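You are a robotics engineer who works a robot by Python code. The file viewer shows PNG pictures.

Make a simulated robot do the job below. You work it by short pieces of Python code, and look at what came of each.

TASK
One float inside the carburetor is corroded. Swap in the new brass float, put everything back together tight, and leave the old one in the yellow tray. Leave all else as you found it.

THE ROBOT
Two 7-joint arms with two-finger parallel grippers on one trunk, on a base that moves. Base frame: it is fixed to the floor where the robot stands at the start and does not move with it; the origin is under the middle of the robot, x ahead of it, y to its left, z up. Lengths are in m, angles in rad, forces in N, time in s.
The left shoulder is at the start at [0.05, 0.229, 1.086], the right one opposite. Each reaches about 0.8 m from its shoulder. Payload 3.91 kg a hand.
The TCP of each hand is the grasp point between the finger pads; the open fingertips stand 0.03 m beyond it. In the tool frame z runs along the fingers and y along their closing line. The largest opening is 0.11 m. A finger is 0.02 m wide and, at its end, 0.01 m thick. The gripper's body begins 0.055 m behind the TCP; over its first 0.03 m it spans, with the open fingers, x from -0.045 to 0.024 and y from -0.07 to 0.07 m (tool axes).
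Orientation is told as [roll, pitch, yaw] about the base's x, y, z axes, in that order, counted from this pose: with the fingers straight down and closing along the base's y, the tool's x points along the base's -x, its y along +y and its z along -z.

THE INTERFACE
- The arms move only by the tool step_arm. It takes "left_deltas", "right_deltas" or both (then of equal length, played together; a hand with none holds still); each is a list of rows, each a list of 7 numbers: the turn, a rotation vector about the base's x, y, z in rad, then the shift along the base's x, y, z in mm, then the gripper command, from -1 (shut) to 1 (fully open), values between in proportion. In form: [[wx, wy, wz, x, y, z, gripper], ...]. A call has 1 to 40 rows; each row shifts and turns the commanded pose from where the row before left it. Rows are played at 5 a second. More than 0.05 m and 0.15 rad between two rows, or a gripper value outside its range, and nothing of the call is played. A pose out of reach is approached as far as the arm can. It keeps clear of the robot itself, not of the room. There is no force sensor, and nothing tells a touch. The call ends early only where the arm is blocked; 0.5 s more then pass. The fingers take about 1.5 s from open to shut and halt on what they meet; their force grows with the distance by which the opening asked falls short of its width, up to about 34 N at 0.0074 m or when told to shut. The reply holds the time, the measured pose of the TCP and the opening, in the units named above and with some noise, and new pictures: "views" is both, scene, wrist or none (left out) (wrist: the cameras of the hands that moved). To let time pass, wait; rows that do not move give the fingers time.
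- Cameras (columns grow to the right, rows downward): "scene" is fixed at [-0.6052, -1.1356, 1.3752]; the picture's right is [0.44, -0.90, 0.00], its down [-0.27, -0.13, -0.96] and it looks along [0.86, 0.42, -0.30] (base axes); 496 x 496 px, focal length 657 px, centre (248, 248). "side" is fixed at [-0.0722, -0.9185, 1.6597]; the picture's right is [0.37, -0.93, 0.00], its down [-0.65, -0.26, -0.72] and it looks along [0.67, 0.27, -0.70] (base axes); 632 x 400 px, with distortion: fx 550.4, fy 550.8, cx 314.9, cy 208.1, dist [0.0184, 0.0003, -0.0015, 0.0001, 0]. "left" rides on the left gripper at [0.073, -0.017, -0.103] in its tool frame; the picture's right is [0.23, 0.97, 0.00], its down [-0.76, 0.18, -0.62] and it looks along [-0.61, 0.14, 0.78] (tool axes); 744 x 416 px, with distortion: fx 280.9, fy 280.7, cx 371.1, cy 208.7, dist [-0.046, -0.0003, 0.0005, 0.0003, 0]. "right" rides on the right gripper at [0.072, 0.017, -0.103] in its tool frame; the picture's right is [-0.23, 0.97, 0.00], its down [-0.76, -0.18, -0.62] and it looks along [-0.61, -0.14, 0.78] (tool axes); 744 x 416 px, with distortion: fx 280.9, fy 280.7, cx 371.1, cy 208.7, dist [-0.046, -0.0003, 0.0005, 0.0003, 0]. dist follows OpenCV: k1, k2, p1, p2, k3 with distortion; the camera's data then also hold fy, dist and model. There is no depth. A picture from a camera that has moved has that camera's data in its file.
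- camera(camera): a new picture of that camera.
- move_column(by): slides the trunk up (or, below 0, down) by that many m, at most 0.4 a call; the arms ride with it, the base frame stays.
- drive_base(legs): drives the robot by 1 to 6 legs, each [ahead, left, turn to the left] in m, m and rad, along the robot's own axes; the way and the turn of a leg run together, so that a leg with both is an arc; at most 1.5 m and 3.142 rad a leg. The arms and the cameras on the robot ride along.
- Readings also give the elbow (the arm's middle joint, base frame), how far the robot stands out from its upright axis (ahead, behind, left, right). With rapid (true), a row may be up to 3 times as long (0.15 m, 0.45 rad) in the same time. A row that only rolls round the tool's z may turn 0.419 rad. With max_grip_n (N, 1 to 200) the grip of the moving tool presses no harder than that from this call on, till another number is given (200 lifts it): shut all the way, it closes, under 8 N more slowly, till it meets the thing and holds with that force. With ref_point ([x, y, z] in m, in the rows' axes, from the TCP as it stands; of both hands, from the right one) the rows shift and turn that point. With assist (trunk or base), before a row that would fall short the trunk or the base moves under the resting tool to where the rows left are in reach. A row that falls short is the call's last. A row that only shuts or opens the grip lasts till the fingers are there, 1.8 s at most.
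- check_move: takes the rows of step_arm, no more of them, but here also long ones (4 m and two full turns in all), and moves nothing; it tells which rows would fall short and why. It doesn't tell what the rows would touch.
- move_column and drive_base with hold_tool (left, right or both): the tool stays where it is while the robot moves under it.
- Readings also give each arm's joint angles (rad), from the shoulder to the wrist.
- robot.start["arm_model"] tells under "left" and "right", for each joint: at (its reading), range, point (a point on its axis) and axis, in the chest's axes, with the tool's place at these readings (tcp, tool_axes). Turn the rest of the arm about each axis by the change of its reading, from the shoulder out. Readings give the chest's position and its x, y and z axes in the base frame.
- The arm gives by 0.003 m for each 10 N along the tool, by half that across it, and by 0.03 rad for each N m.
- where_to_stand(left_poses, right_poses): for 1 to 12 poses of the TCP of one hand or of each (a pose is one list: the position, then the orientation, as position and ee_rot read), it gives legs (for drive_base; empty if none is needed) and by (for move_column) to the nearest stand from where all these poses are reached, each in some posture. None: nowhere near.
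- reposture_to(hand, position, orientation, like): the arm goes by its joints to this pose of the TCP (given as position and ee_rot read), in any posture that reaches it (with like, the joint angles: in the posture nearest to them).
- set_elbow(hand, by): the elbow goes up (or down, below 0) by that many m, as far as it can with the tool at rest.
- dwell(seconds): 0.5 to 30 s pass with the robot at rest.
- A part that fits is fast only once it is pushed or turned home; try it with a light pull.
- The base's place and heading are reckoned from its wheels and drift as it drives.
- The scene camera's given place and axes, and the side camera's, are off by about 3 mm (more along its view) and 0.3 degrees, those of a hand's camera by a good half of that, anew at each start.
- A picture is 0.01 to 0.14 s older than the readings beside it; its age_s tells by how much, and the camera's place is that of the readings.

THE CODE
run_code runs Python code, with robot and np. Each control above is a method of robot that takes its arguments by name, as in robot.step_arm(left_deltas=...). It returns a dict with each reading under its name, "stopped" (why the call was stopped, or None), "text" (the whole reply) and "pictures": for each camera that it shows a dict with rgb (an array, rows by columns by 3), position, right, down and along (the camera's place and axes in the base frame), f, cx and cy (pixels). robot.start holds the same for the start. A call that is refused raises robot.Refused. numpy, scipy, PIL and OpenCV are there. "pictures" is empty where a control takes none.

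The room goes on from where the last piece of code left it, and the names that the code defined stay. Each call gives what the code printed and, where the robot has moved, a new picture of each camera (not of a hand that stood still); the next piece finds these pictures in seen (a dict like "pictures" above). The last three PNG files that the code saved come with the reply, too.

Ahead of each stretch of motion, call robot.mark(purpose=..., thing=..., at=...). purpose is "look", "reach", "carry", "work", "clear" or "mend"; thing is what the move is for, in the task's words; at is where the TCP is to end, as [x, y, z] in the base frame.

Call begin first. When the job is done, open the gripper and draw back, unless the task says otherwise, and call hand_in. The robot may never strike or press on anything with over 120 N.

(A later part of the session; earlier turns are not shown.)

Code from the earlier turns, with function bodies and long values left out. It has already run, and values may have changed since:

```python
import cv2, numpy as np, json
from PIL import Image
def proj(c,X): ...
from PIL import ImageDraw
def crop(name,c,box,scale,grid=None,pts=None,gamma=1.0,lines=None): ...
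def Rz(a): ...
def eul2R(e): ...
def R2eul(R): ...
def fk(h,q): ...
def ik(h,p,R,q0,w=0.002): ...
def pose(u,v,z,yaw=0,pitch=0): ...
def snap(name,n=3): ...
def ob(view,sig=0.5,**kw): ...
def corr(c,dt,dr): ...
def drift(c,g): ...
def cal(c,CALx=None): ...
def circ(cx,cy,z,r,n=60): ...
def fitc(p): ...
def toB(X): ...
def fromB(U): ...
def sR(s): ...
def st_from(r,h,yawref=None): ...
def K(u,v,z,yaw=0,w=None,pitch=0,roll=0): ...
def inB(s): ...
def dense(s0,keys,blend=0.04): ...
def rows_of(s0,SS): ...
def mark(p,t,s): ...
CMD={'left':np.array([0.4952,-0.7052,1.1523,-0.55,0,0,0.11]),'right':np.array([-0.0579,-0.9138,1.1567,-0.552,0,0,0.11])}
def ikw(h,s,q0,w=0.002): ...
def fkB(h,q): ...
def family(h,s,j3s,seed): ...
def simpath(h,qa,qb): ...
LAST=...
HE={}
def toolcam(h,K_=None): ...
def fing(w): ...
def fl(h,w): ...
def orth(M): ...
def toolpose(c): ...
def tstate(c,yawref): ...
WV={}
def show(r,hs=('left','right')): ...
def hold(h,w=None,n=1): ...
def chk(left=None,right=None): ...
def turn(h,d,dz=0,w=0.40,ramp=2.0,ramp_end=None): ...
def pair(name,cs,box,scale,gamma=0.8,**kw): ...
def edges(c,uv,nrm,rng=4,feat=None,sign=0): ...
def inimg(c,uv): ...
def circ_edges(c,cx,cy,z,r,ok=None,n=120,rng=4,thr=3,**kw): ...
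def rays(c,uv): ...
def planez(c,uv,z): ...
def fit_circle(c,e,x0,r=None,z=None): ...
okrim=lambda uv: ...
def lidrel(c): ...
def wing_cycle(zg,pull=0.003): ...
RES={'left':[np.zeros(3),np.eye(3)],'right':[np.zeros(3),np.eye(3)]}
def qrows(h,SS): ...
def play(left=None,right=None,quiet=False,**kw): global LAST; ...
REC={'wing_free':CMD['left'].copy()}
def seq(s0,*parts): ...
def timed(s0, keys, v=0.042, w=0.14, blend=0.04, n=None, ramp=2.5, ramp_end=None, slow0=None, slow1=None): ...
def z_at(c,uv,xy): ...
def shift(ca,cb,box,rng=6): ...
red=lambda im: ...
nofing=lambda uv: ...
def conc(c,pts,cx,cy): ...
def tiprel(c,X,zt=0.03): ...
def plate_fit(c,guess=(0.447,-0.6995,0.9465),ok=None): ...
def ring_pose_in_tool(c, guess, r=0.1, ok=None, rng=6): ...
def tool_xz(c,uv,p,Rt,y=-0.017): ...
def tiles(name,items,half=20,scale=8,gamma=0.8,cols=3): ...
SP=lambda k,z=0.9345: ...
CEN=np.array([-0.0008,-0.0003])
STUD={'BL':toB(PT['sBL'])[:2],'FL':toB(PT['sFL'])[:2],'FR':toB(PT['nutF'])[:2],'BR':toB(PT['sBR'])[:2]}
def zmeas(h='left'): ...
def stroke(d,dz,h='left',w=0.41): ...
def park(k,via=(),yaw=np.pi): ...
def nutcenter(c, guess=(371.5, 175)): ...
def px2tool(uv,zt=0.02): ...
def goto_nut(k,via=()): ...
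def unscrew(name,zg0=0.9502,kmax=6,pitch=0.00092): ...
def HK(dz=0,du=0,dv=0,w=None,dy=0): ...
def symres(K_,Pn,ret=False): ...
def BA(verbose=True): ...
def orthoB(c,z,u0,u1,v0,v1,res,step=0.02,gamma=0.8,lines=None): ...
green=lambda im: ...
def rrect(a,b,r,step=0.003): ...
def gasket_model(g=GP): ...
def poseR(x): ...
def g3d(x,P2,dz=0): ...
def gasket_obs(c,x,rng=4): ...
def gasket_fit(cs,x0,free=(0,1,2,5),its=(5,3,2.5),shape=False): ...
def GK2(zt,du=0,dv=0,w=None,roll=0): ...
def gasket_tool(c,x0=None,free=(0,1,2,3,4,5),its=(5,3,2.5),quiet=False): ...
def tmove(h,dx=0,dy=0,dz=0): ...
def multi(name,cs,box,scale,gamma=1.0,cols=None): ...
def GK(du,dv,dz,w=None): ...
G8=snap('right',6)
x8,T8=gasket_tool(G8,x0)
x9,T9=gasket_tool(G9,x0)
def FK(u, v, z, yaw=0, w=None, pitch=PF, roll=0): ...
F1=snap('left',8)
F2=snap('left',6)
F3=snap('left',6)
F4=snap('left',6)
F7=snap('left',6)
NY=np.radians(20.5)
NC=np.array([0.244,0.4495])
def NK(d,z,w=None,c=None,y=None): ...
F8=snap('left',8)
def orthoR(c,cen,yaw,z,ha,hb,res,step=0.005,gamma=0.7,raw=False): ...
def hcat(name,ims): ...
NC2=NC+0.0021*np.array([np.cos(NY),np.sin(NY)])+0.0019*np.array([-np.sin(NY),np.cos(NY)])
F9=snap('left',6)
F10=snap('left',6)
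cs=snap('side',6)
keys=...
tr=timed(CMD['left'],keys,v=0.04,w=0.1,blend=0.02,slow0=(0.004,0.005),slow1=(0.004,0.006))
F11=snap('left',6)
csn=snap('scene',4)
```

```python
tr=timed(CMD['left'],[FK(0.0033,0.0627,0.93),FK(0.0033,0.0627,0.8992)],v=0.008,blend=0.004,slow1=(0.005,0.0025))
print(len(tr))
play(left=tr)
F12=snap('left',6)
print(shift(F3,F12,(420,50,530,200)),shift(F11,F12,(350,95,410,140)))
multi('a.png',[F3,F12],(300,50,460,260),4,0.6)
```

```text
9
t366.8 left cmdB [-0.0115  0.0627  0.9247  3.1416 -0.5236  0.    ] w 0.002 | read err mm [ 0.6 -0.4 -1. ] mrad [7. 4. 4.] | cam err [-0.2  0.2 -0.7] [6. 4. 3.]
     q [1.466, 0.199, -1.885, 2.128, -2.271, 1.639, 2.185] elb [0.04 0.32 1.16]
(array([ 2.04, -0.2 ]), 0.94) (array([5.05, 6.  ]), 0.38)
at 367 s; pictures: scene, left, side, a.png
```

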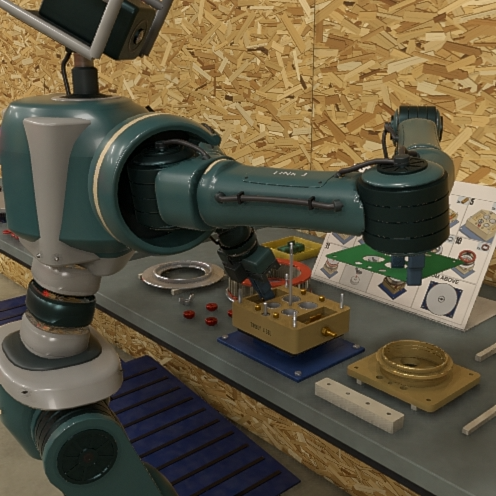

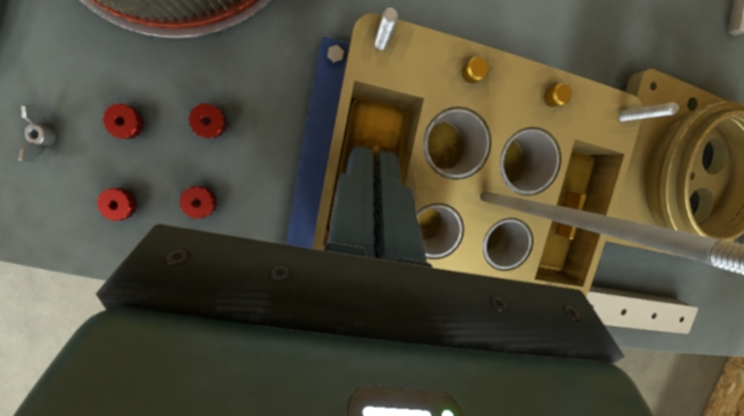

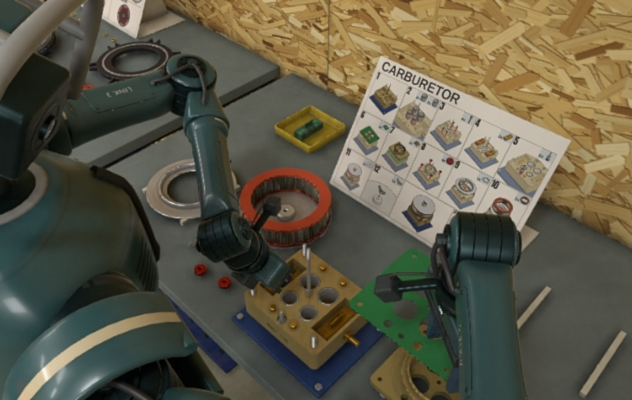

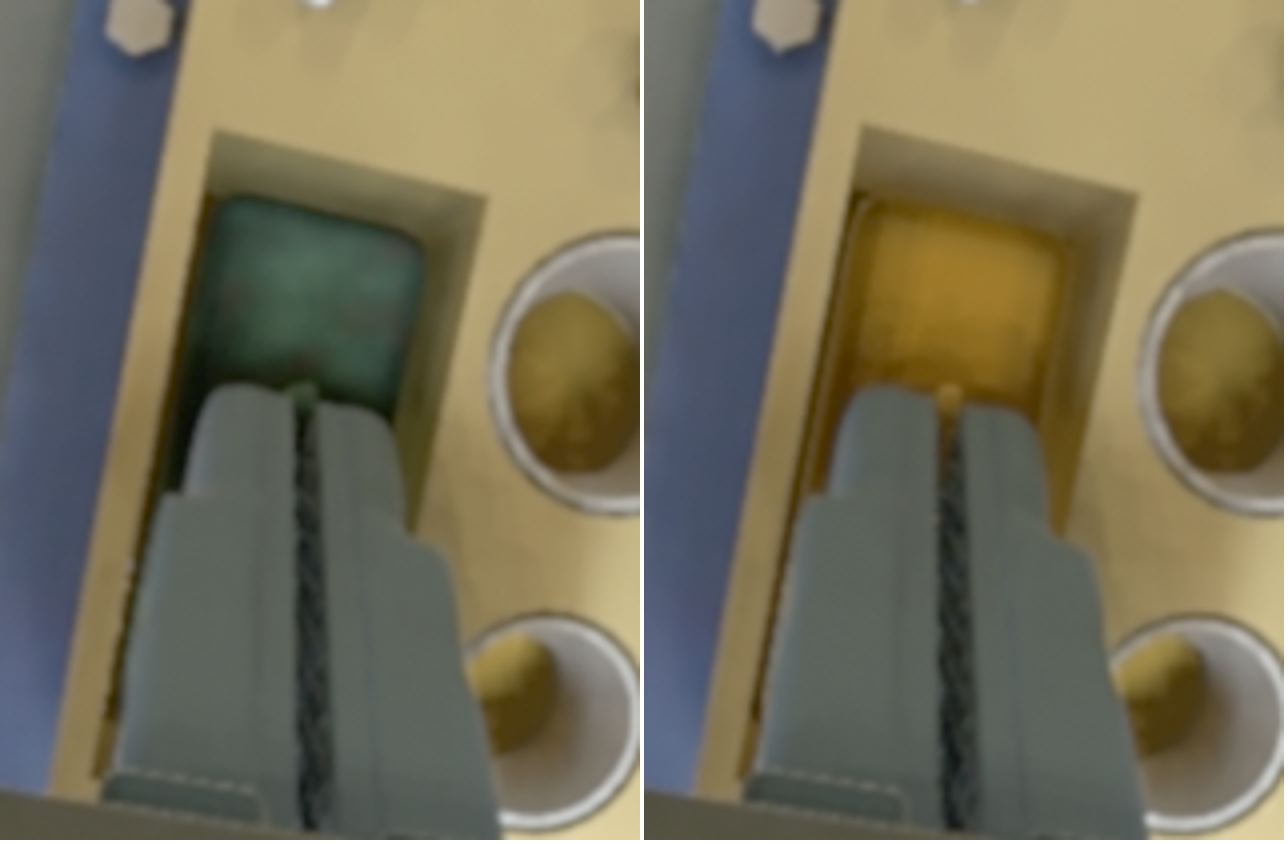

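```python
def vcam(h,s,ref=None):
    c=dict(WV[h]); Rt=sR(s); c['position']=s[:3]+Rt@HE[h][0]; Rc=HE[h][1]@Rt.T; c['right'],c['down'],c['along']=Rc; return c
print(HE['left'])
top=fromB([CEN[0],CEN[1],1.0276]); 
pts=fromB(np.array([[CEN[0],CEN[1],1.0276],[CEN[0],CEN[1],0.906],[0.0617,0.0714,0.9333],[-0.0628,0.0718,0.9333],[0.0612,-0.0725,0.9333]]))
for s in [K(0,0.235,1.03,np.pi),K(0,0.235,1.06,np.pi),K(-0.03,0.22,1.06,np.pi),K(-0.03,0.21,1.03,np.pi,None,0,np.radians(15)),K(-0.03,0.21,1.03,np.pi,None,0,np.radians(-15)),K(-0.04,0.20,1.03,np.pi,None,np.radians(-20),np.radians(15)),K(-0.03,0.21,1.04,np.pi-0.4)]:
    c=vcam('left',s); print(inB(s).round(3),toB(c['position']).round(3),proj(c,pts).round().tolist())
```

```text
(array([ 0.0727, -0.0169, -0.1028]), array([[ 0.2264,  0.974 , -0.    ],
       [-0.7615,  0.177 , -0.6235],
       [-0.6073,  0.1412,  0.7818]]))
[0.    0.235 1.03  3.142 0.    0.      nan] [0.073 0.252 1.133] [[730.0, 264.0], [612.0, 166.0], [617.0, 89.0], [523.0, 220.0], [747.0, 139.0]]
[0.    0.235 1.06  3.142 0.    0.      nan] [0.073 0.252 1.163] [[693.0, 232.0], [593.0, 151.0], [592.0, 78.0], [511.0, 201.0], [716.0, 124.0]]
[-0.03   0.22   1.06   3.142  0.     0.       nan] [0.043 0.237 1.163] [[716.0, 195.0], [600.0, 121.0], [601.0, 31.0], [513.0, 174.0], [733.0, 88.0]]
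[-0.03   0.21   1.03   3.142  0.     0.262    nan] [0.043 0.253 1.125] [[667.0, 169.0], [547.0, 101.0], [552.0, 13.0], [475.0, 164.0], [660.0, 60.0]]
[-0.03   0.21   1.03   3.142  0.    -0.262    nan] [0.043 0.2   1.134] [[835.0, 301.0], [690.0, 172.0], [694.0, 56.0], [560.0, 223.0], [859.0, 155.0]]
[-0.04   0.2    1.03   3.142 -0.349  0.262    nan] [-0.004  0.243  1.144] [[650.0, 149.0], [517.0, 129.0], [498.0, 45.0], [464.0, 191.0], [607.0, 79.0]]
[-0.03   0.21   1.04   2.742  0.     0.       nan] [0.044 0.197 1.143] [[826.0, 66.0], [645.0, 20.0], [591.0, -84.0], [551.0, 126.0], [778.0, -69.0]]
at 367 s; pictures: none, as the robot has not moved
```

```python
LW=K(-0.025,0.215,1.035,np.pi,0.036,np.radians(-15),np.radians(12))
mark('clear','new brass float',LW)
play(left=hold('left',0.010,2))
F13=snap('left',6)
keys=[FK(0.003,0.0627,0.925,w=0.010),FK(0.002,0.068,0.962,w=0.012),LW]
tr=timed(CMD['left'],keys,v=0.035,w=0.1,blend=0.015,slow0=(0.008,0.005))
print(len(tr),chk(left=tr))
multi('a.png',[F2,F13],(300,50,460,260),4,0.6)
play(left=tr,max_grip_n=200)
F14=snap('left',8); cs=snap('side',8)
orthoB(cal(F14),0.906,-0.09,0.09,-0.1,0.11,0.0002,0.01,0.6).save('b.png')
orthoB(cal(cs),0.906,-0.06,0.06,-0.09,0.09,0.00015,0.005,0.6).save('c.png')
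gasket_tool(snap('right',6),x9);
```

```text
t367.6 left cmdB [-0.0115  0.0627  0.9247  3.1416 -0.5236  0.    ] w 0.0103 | read err mm [ 0.7 -0.5 -1.1] mrad [7. 4. 4.] | cam err [-0.2  0.1 -0.7] [6. 4. 3.]
     q [1.466, 0.199, -1.885, 2.126, -2.272, 1.639, 2.185] elb [0.04 0.32 1.16]
CHECK: left hand would fall short: row 9, 10 (row 9: joint 4 at its end (1 is at the shoulder); short by 0.016 m and 0.035 rad; the last pose is in reach with the trunk moved by -0.1 m; with assist the robot looks for a place from which the rows are in reach)
11 False
clock: 369.9
left_position: [0.4938, -0.5295, 1.0221]
left_ee_rot: [0.147, 0.329, 2.762]
left_width: 0.0317
left_joint angles: [1.593, 0.803, -1.616, 2.51, -1.943, 1.497, 1.871]
left_elbow: [0.6218, -0.2337, 1.2102]
left hand out of reach, approached as far as the arm can: row 9 (row 9: joint 4 at its end (1 is at the shoulder); short by 0.017 m and 0.035 rad)
right_position: [0.3269, -0.9343, 1.0677]
right_ee_rot: [0.005, 0.001, -1.017]
right_width: 0.0663
right_joint angles: [1.689, 1.218, -1.531, 2.021, -1.466, 1.688, -1.864]
right_elbow: [0.0331, -0.993, 1.2209]
left joints allow a turn about the tool's z of: [5.061, -1.222]
trunk travel left (down, up): [-0.421, 0.082]
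robot x, y, heading: [0.1564, -0.4607, -0.548]
stands out: [0.443, 0.295, 0.497, 0.577]
chest position: [0.1537, -0.4633, 1.2037]
chest axes: [[0.8515, -0.5243, -0.0003], [0.5243, 0.8515, 0.0006], [-0.0001, -0.0006, 1.0]]
Traceback (most recent call last):
  File "code100", line 9, in <module>
    play(left=tr,max_grip_n=200)
    ~~~~^^^^^^^^^^^^^^^^^^^^^^^^
  File "code27", line 23, in play
    print(r['text']); globals()['PLAYED']={h:tr[h][i:i+40] for h in tr}; raise RuntimeError('stopped')
                                                                         ^^^^^^^^^^^^^^^^^^^^^^^^^^^^^
RuntimeError: stopped
at 370 s; pictures: scene, left, side, a.png
```

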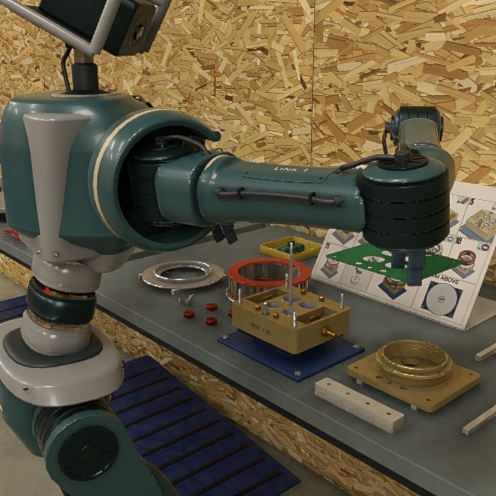

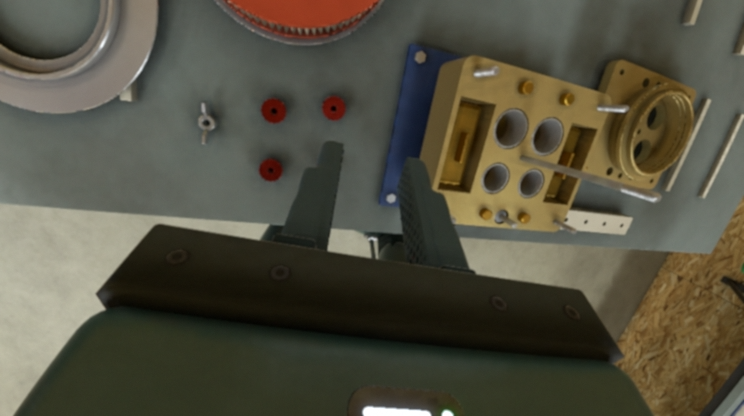

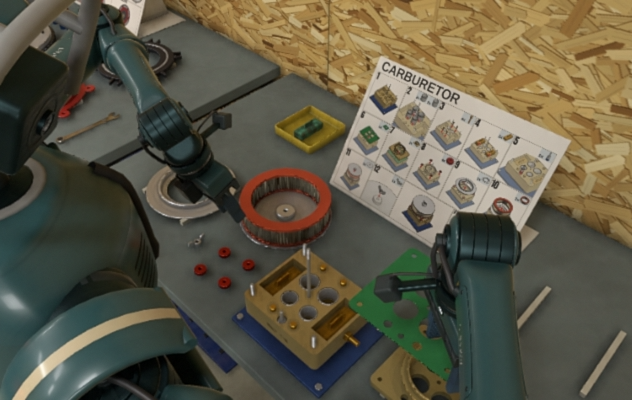

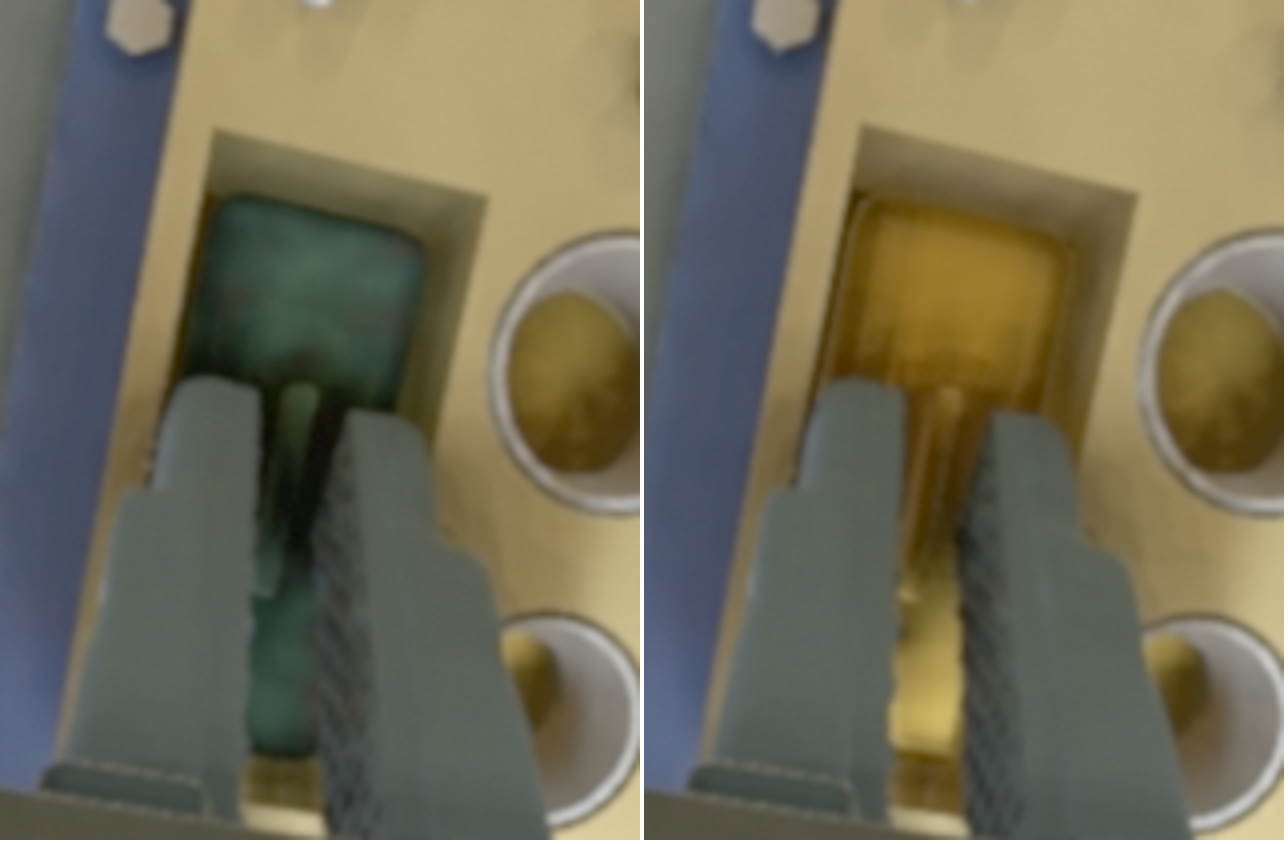

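```python
F14=snap('left',8); cs=snap('side',8)
m1=st_from(LAST,'left',CMD['left'][3]); m2=tstate(F14,CMD['left'][3]); print(inB(m1),inB(np.r_[m2,0]),inB(PLAYED['left'][8]),inB(PLAYED['left'][7]))
orthoB(cal(F14),0.906,-0.09,0.09,-0.1,0.11,0.0002,0.01,0.6).save('b.png')
orthoB(cal(cs),0.906,-0.06,0.06,-0.09,0.09,0.00015,0.005,0.6).save('c.png')
gasket_tool(snap('right',6),x9);
```

```text
[-0.02    0.1752  1.0221  3.1442 -0.329   0.147   0.0317] [-0.0209  0.1741  1.0223  3.1451 -0.3286  0.1486  0.    ] [-0.023   0.1905  1.0271  3.1416 -0.3055  0.1745  0.032 ] [-0.0204  0.1598  1.0172  3.1416 -0.3601  0.1308  0.027 ]
  gasket pose [  29.6 -202.1 1039.5    3.9    8.6   -7.3] 0.18 215 
  in tool: hole [-1.08 48.31 28.47] arc [ -0.08 -18.66  28.12] centre [-7.49 80.23 28.69]
at 370 s; pictures: b.png, c.png
```

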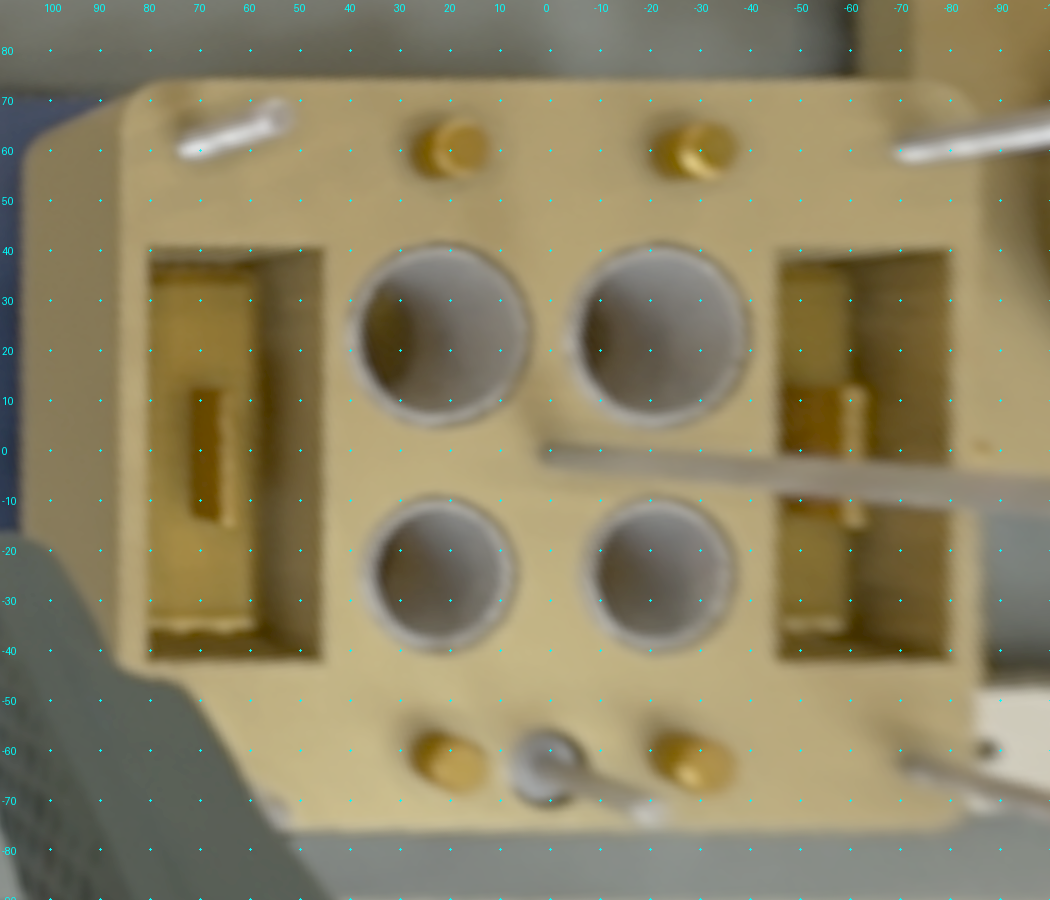

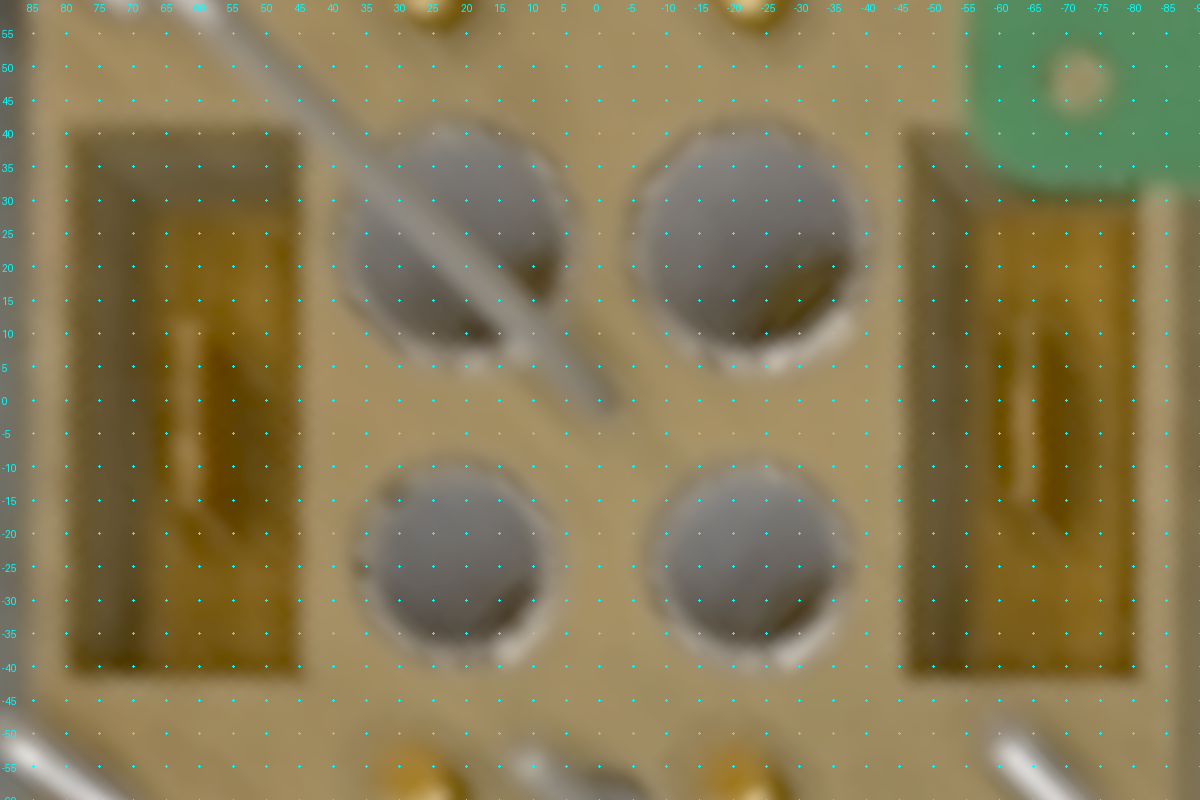

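```python
m=m1.copy(); m[:6]=(m1[:6]+m2)/2; m[6]=0.032; m[3:6]-=[0.003,0.002,0.002]; CMD['left']=m; RES['left']=[np.zeros(3),np.eye(3)]
def go(left=None,right=None,**kw):
    assert chk(left=left,right=right),'not in reach'
    return play(left=left,right=right,**kw)
tr=timed(CMD['right'],[GK(0.002,-0.012,0.135),GK(-0.0001,0.0014,0.134),GK(-0.0001,0.0014,0.129)],v=0.022,ramp=3.5,blend=0.004,slow1=(0.004,0.003))
print(len(tr))
mark('carry','gasket',REC['gasket_home'])
go(right=tr)
G10=snap('right',8); x10,T10=gasket_tool(G10,x8)
for b in [(385,0,460,65),(505,45,580,115),(235,110,320,210),(320,60,375,115)]: print(b,shift(G8,G10,(b[0],max(b[1],7),b[2],b[3])))
cl=snap('left',8); CL10=cl
multi('a.png',[G8,G10],(505,125,555,175),14,0.7)
crop('b.png',cl,(560,100,744,300),5,20)
```

```text
14
t373.1 right cmdB [-0.0539 -0.061   1.0626 -0.637   0.      0.    ] w 0.0663 | read err mm [-0.3  1.1  0. ] mrad [ 2. -0.  3.] | cam err [ 0.   1.  -0.6] [0. 3. 4.]
     q [1.688, 0.705, -1.515, 2.227, -1.422, 1.62, -1.147] elb [-0.14 -0.35  1.23]
  gasket pose [   0.     0.1 1033.7    0.4    5.8   -6.8] 0.18 215 
  in tool: hole [-1.02 48.34 28.35] arc [  0.01 -18.63  27.89] centre [-7.45 80.26 28.62]
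(385, 0, 460, 65) (array([0.14, 0.88]), 0.96)
(505, 45, 580, 115) (array([-0.03,  0.85]), 0.91)
(235, 110, 320, 210) (array([0.05, 0.71]), 0.98)
(320, 60, 375, 115) (array([0.18, 0.79]), 0.96)
at 373 s; pictures: scene, right, side, a.png, b.png
```

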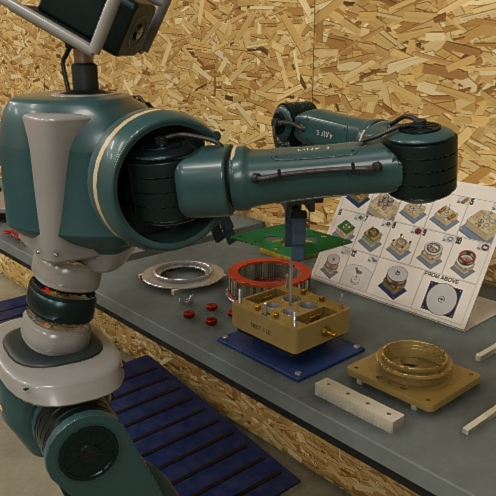

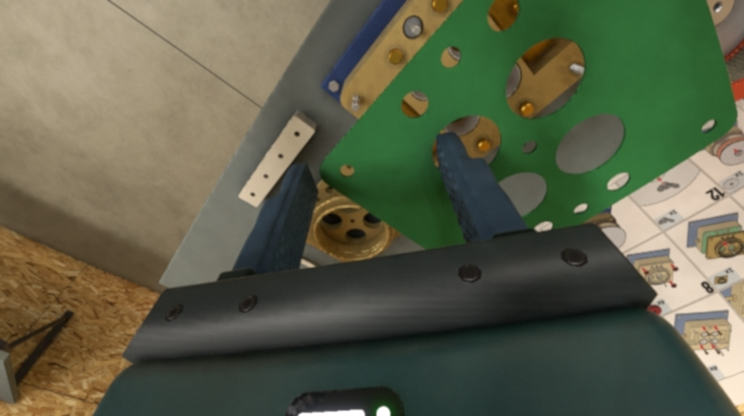

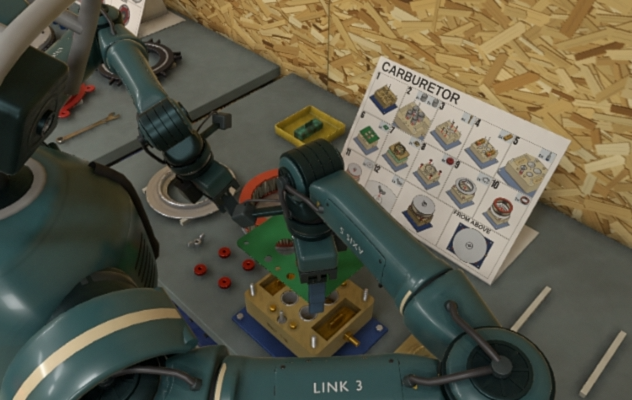

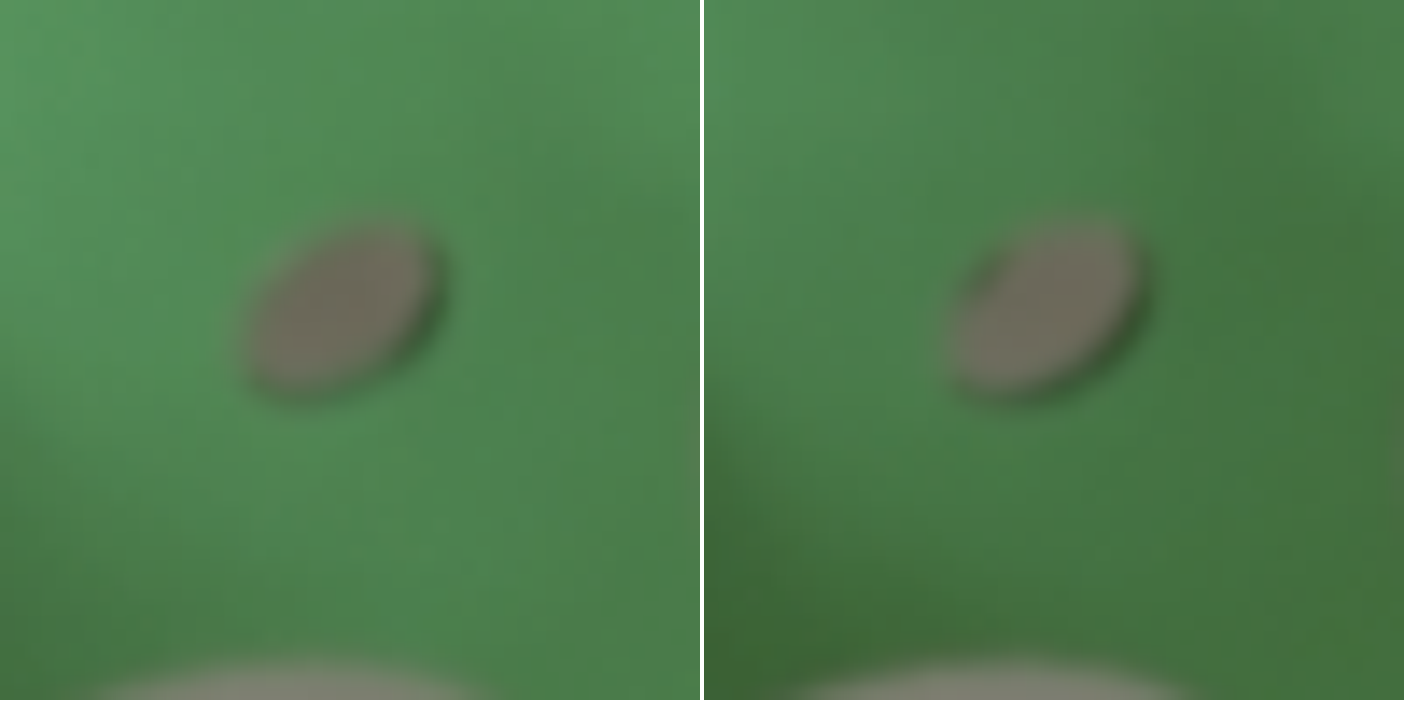

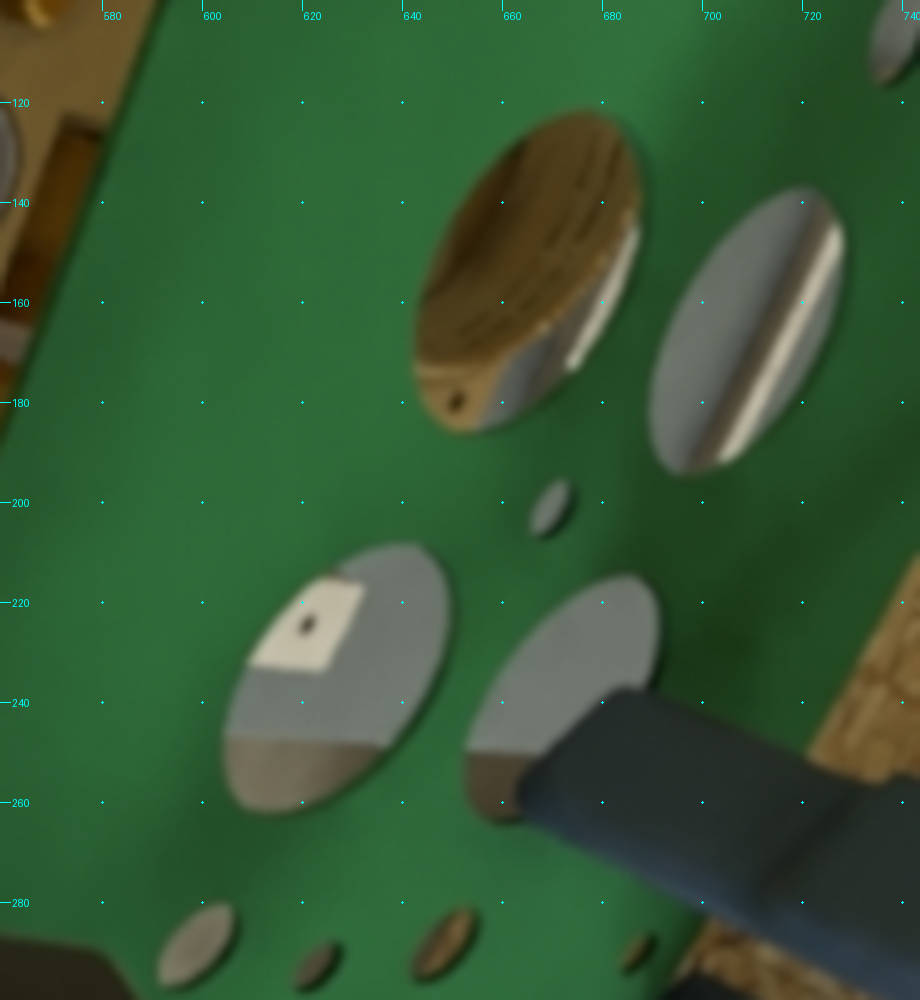

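```python
print(shift(F14,CL10,(410,45,520,200)))
multi('a.png',[F14,CL10],(620,175,690,225),10,0.8)
def gray(c): return c['rgb'].astype(np.float32)
def hole_centroid(c,uv,r=9):
    I=gray(c); x0,y0=int(round(uv[0])),int(round(uv[1])); P=I[y0-r:y0+r+1,x0-r:x0+r+1]
    g=(P[...,0]+P[...,2])/2/(P[...,1]+1); b=np.median(np.r_[g[0],g[-1],g[:,0],g[:,-1]]); w=np.clip((g-b)/(g.max()-b),0,1); w=np.clip((w-0.2)/0.6,0,1)
    Y,X=np.mgrid[y0-r:y0+r+1,x0-r:x0+r+1]; return np.array([(w*X).sum(),(w*Y).sum()])/w.sum(),w.sum()
print(hole_centroid(CL10,(670,201)),hole_centroid(G10,(529,147),11),hole_centroid(G8,(529,147),11))
c=cal(F14); print(proj(c,fromB(np.array([[CEN[0],CEN[1],z] for z in (0.906,0.98,1.0276,1.033)]))))
```

```text
(array([ 0.49, -0.54]), 0.93)
(array([669.4607, 201.0988]), np.float32(54.52466)) (array([528.7519, 146.4482]), np.float32(113.19806)) (array([528.6727, 146.4102]), np.float32(106.9713))
[[521.7789 157.208 ]
 [589.5261 176.9583]
 [658.5849 197.9201]
 [668.3278 200.9608]]
at 373 s; pictures: a.png
```

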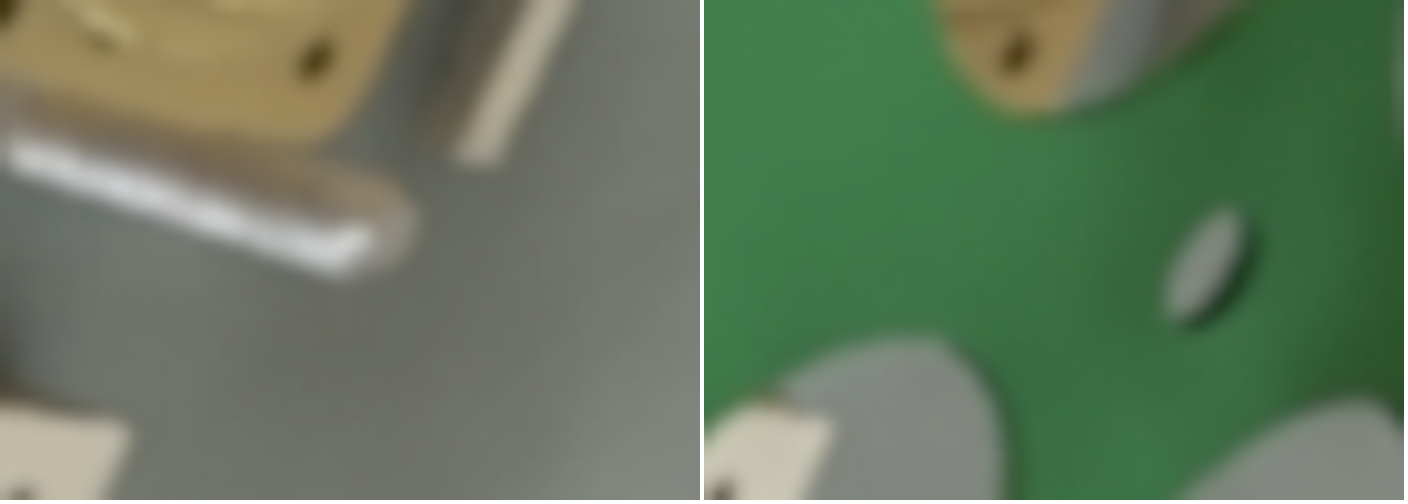

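```python
tr=timed(CMD['right'],[GK(0.0003,0.0014,0.1257)],v=0.0015,ramp=1)
go(right=tr)
G11=snap('right',8); x11,T11=gasket_tool(G11,x10)
CL11=snap('left',8)
multi('a.png',[G10,G11],(512,130,548,166),19,0.7)
multi('b.png',[CL10,CL11],(650,185,686,221),19,0.7)
print(shift(F14,CL11,(410,45,520,200)))
```

```text
t374.2 right cmdB [-0.0535 -0.061   1.0593 -0.637   0.      0.    ] w 0.0663 | read err mm [0.3 0.5 0.9] mrad [ 2. -0.  3.] | cam err [-0.5  0.8 -0. ] [0. 0. 1.]
     q [1.681, 0.709, -1.52, 2.227, -1.433, 1.614, -1.15] elb [-0.14 -0.35  1.23]
  gasket pose [  -0.2   -0.  1030.8    0.4    9.7   -6.9] 0.18 215 
  in tool: hole [-1.02 48.35 28.36] arc [  0.03 -18.62  27.89] centre [-7.45 80.26 28.63]
(array([ 0.55, -0.7 ]), 0.94)
at 374 s; pictures: scene, right, side, a.png, b.png
```

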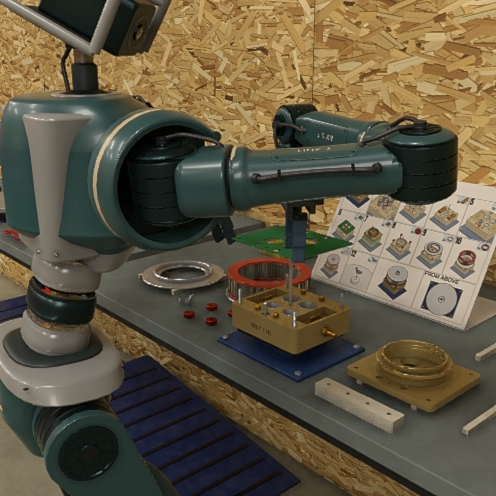

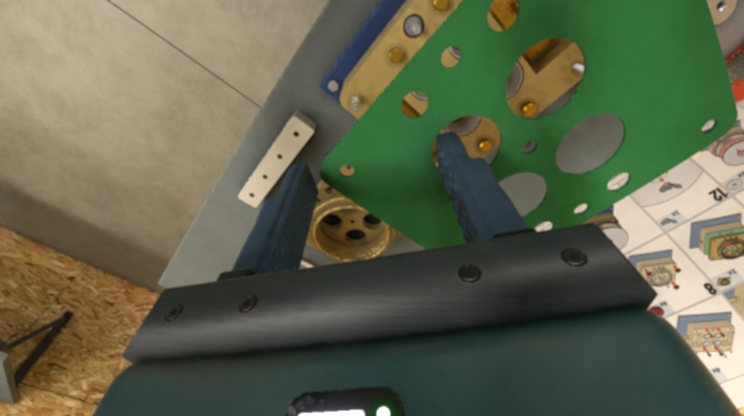

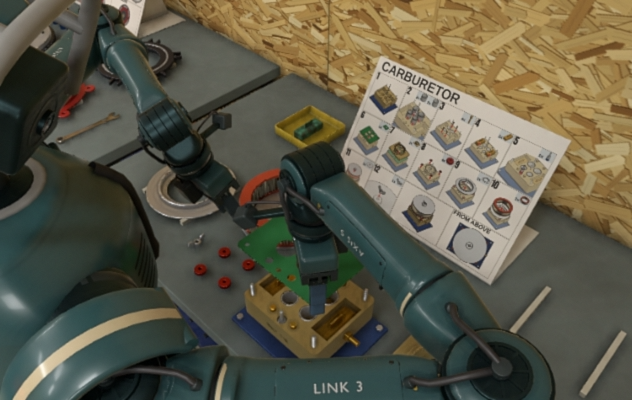

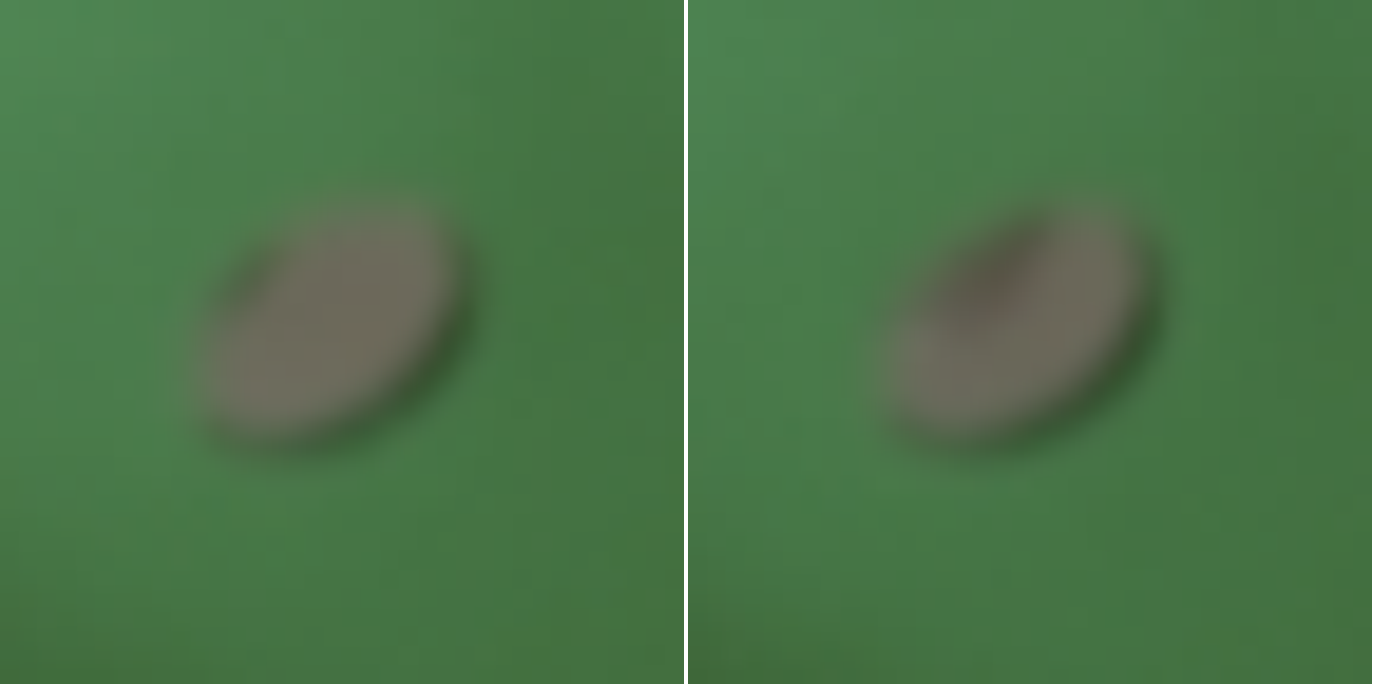

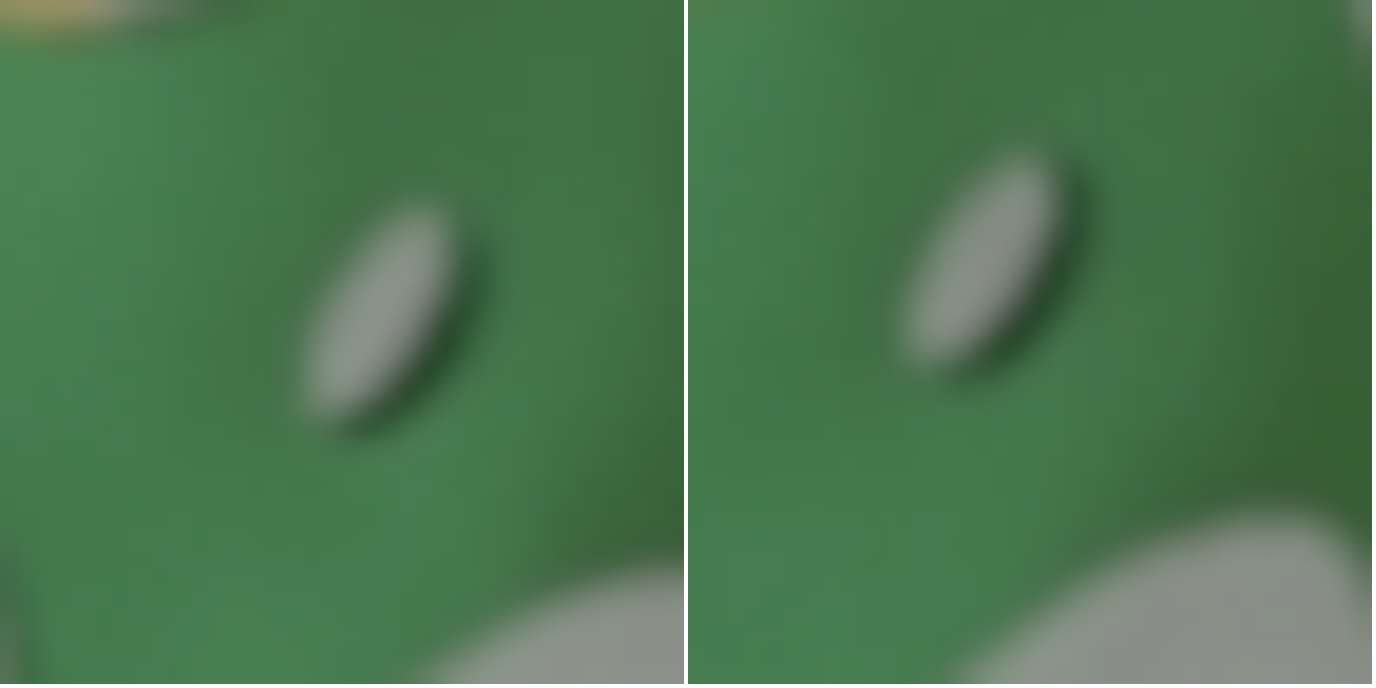

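```python
tr=timed(CMD['right'],[GK(0.0003,0.0014,0.1215)],v=0.0011,ramp=1)
go(right=tr)
G12=snap('right',8); x12,T12=gasket_tool(G12,x11-np.r_[0,0,0.004,0,0,0])
CL12=snap('left',8)
multi('a.png',[G11,G12],(512,130,548,166),19,0.7)
multi('b.png',[CL11,CL12],(642,180,678,216),19,0.7)
```

```text
t375.5 right cmdB [-0.0535 -0.061   1.0551 -0.637   0.      0.    ] w 0.0663 | read err mm [-0.   0.7 -0.1] mrad [ 2. -0.  3.] | cam err [-0.8  0.9  0.4] [-0.  1.  2.]
     q [1.672, 0.707, -1.525, 2.231, -1.445, 1.609, -1.147] elb [-0.14 -0.35  1.23]
  gasket pose [  -0.5    0.1 1027.     0.6    9.4   -7.4] 0.2 215 
  in tool: hole [-1.   48.34 28.34] arc [  0.04 -18.63  27.88] centre [-7.43 80.25 28.62]
at 376 s; pictures: scene, right, side, a.png, b.png
```

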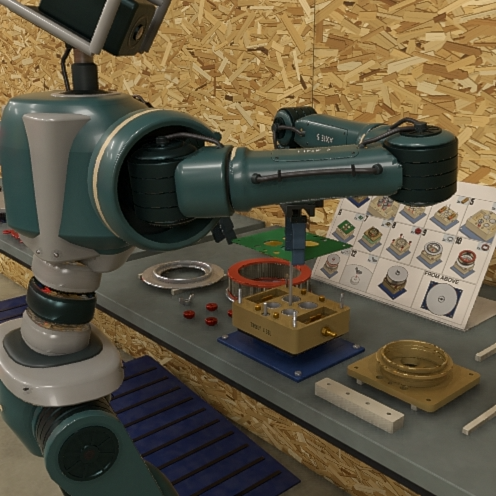

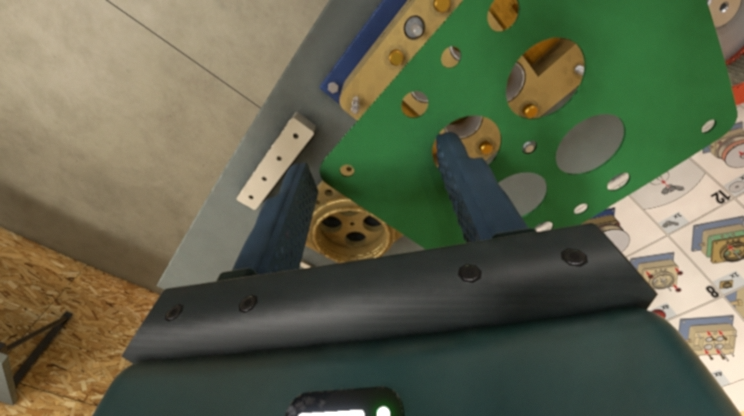

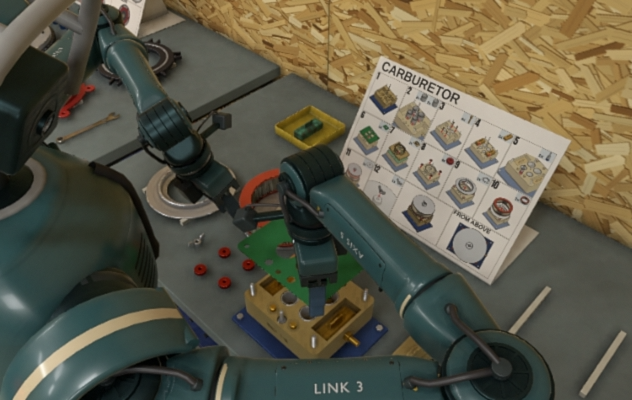

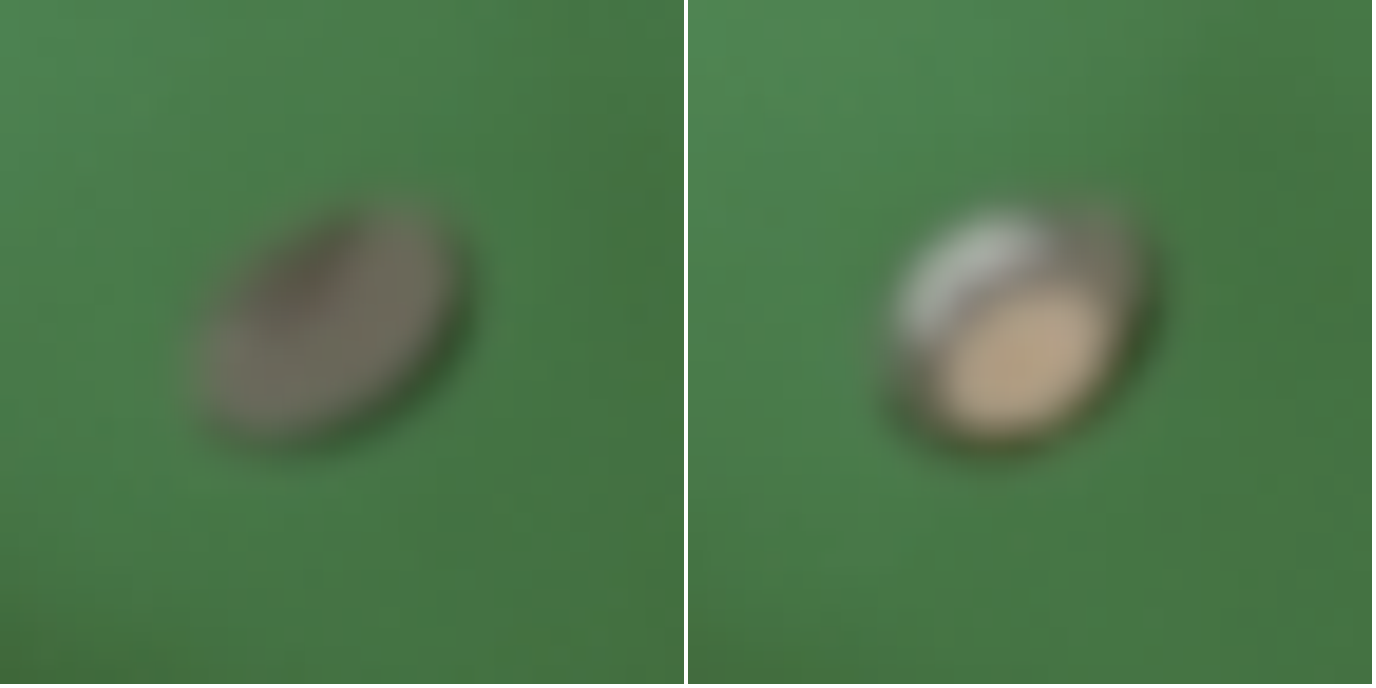

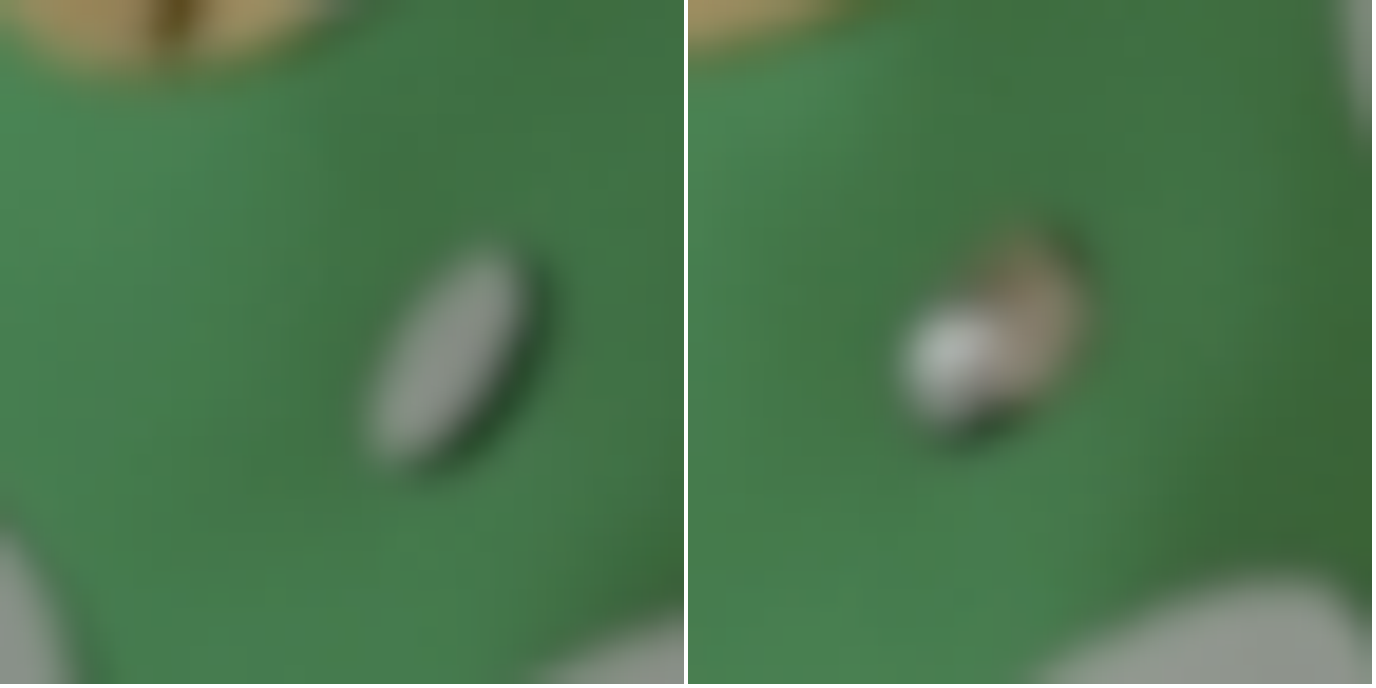

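```python
s=GK(0.0004,0.0010,0.0305); s[3]+=0.002
tr=timed(CMD['right'],[s],v=0.007,ramp=2,ramp_end=2.5)
print(len(tr))
go(right=tr)
G13=snap('right',8); x13,T13=gasket_tool(G13,x12-np.r_[0,0,0.091,0,0,0])
CL13=snap('left',8)
S3=fromB(np.array([[*STUD[k],0.9333] for k in ('BL','FL','FR','BR')]))
xl,res,n,_=gasket_fit([cal(CL13)],x13,free=(0,1,2,3,4,5)); print((xl*1000).round(1),res,n)
pl=proj(cal(CL13),S3); pr=proj(cal(G13),S3); print(pl,pr)
tiles('a.png',[(CL13,pl[0]),(CL13,pl[1]),(CL13,pl[3]),(G13,pr[0]),(G13,pr[2]),(G13,(529,147))],half=15,scale=14)
```

```text
16
t379.0 right cmdB [-0.0534 -0.0614  0.9641 -0.635   0.      0.    ] w 0.0663 | read err mm [-0.7 -0.2 -0.6] mrad [ 0. -0.  3.] | cam err [ 0.   0.5 -0.4] [-2.  1.  3.]
     q [1.494, 0.705, -1.689, 2.224, -1.721, 1.473, -1.145] elb [-0.14 -0.35  1.19]
  gasket pose [  0.4  -0.8 935.6   1.8   7.9  -6. ] 0.13 208 
  in tool: hole [-1.02 48.27 28.16] arc [ -0.03 -18.7   27.72] centre [-7.42 80.19 28.42]
[ -1.6  -0.7 936.3   3.3   6.3  -6.1] 0.12 288
[[497.2525  67.5872]
 [454.1916 219.4772]
 [575.1032 230.0376]
 [626.9347 106.268 ]] [[ 706.3196  122.8298]
 [ 608.9317 -111.4392]
 [ 345.1893  166.4835]
 [ 482.0948  264.5874]]
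at 379 s; pictures: scene, right, side, a.png
```

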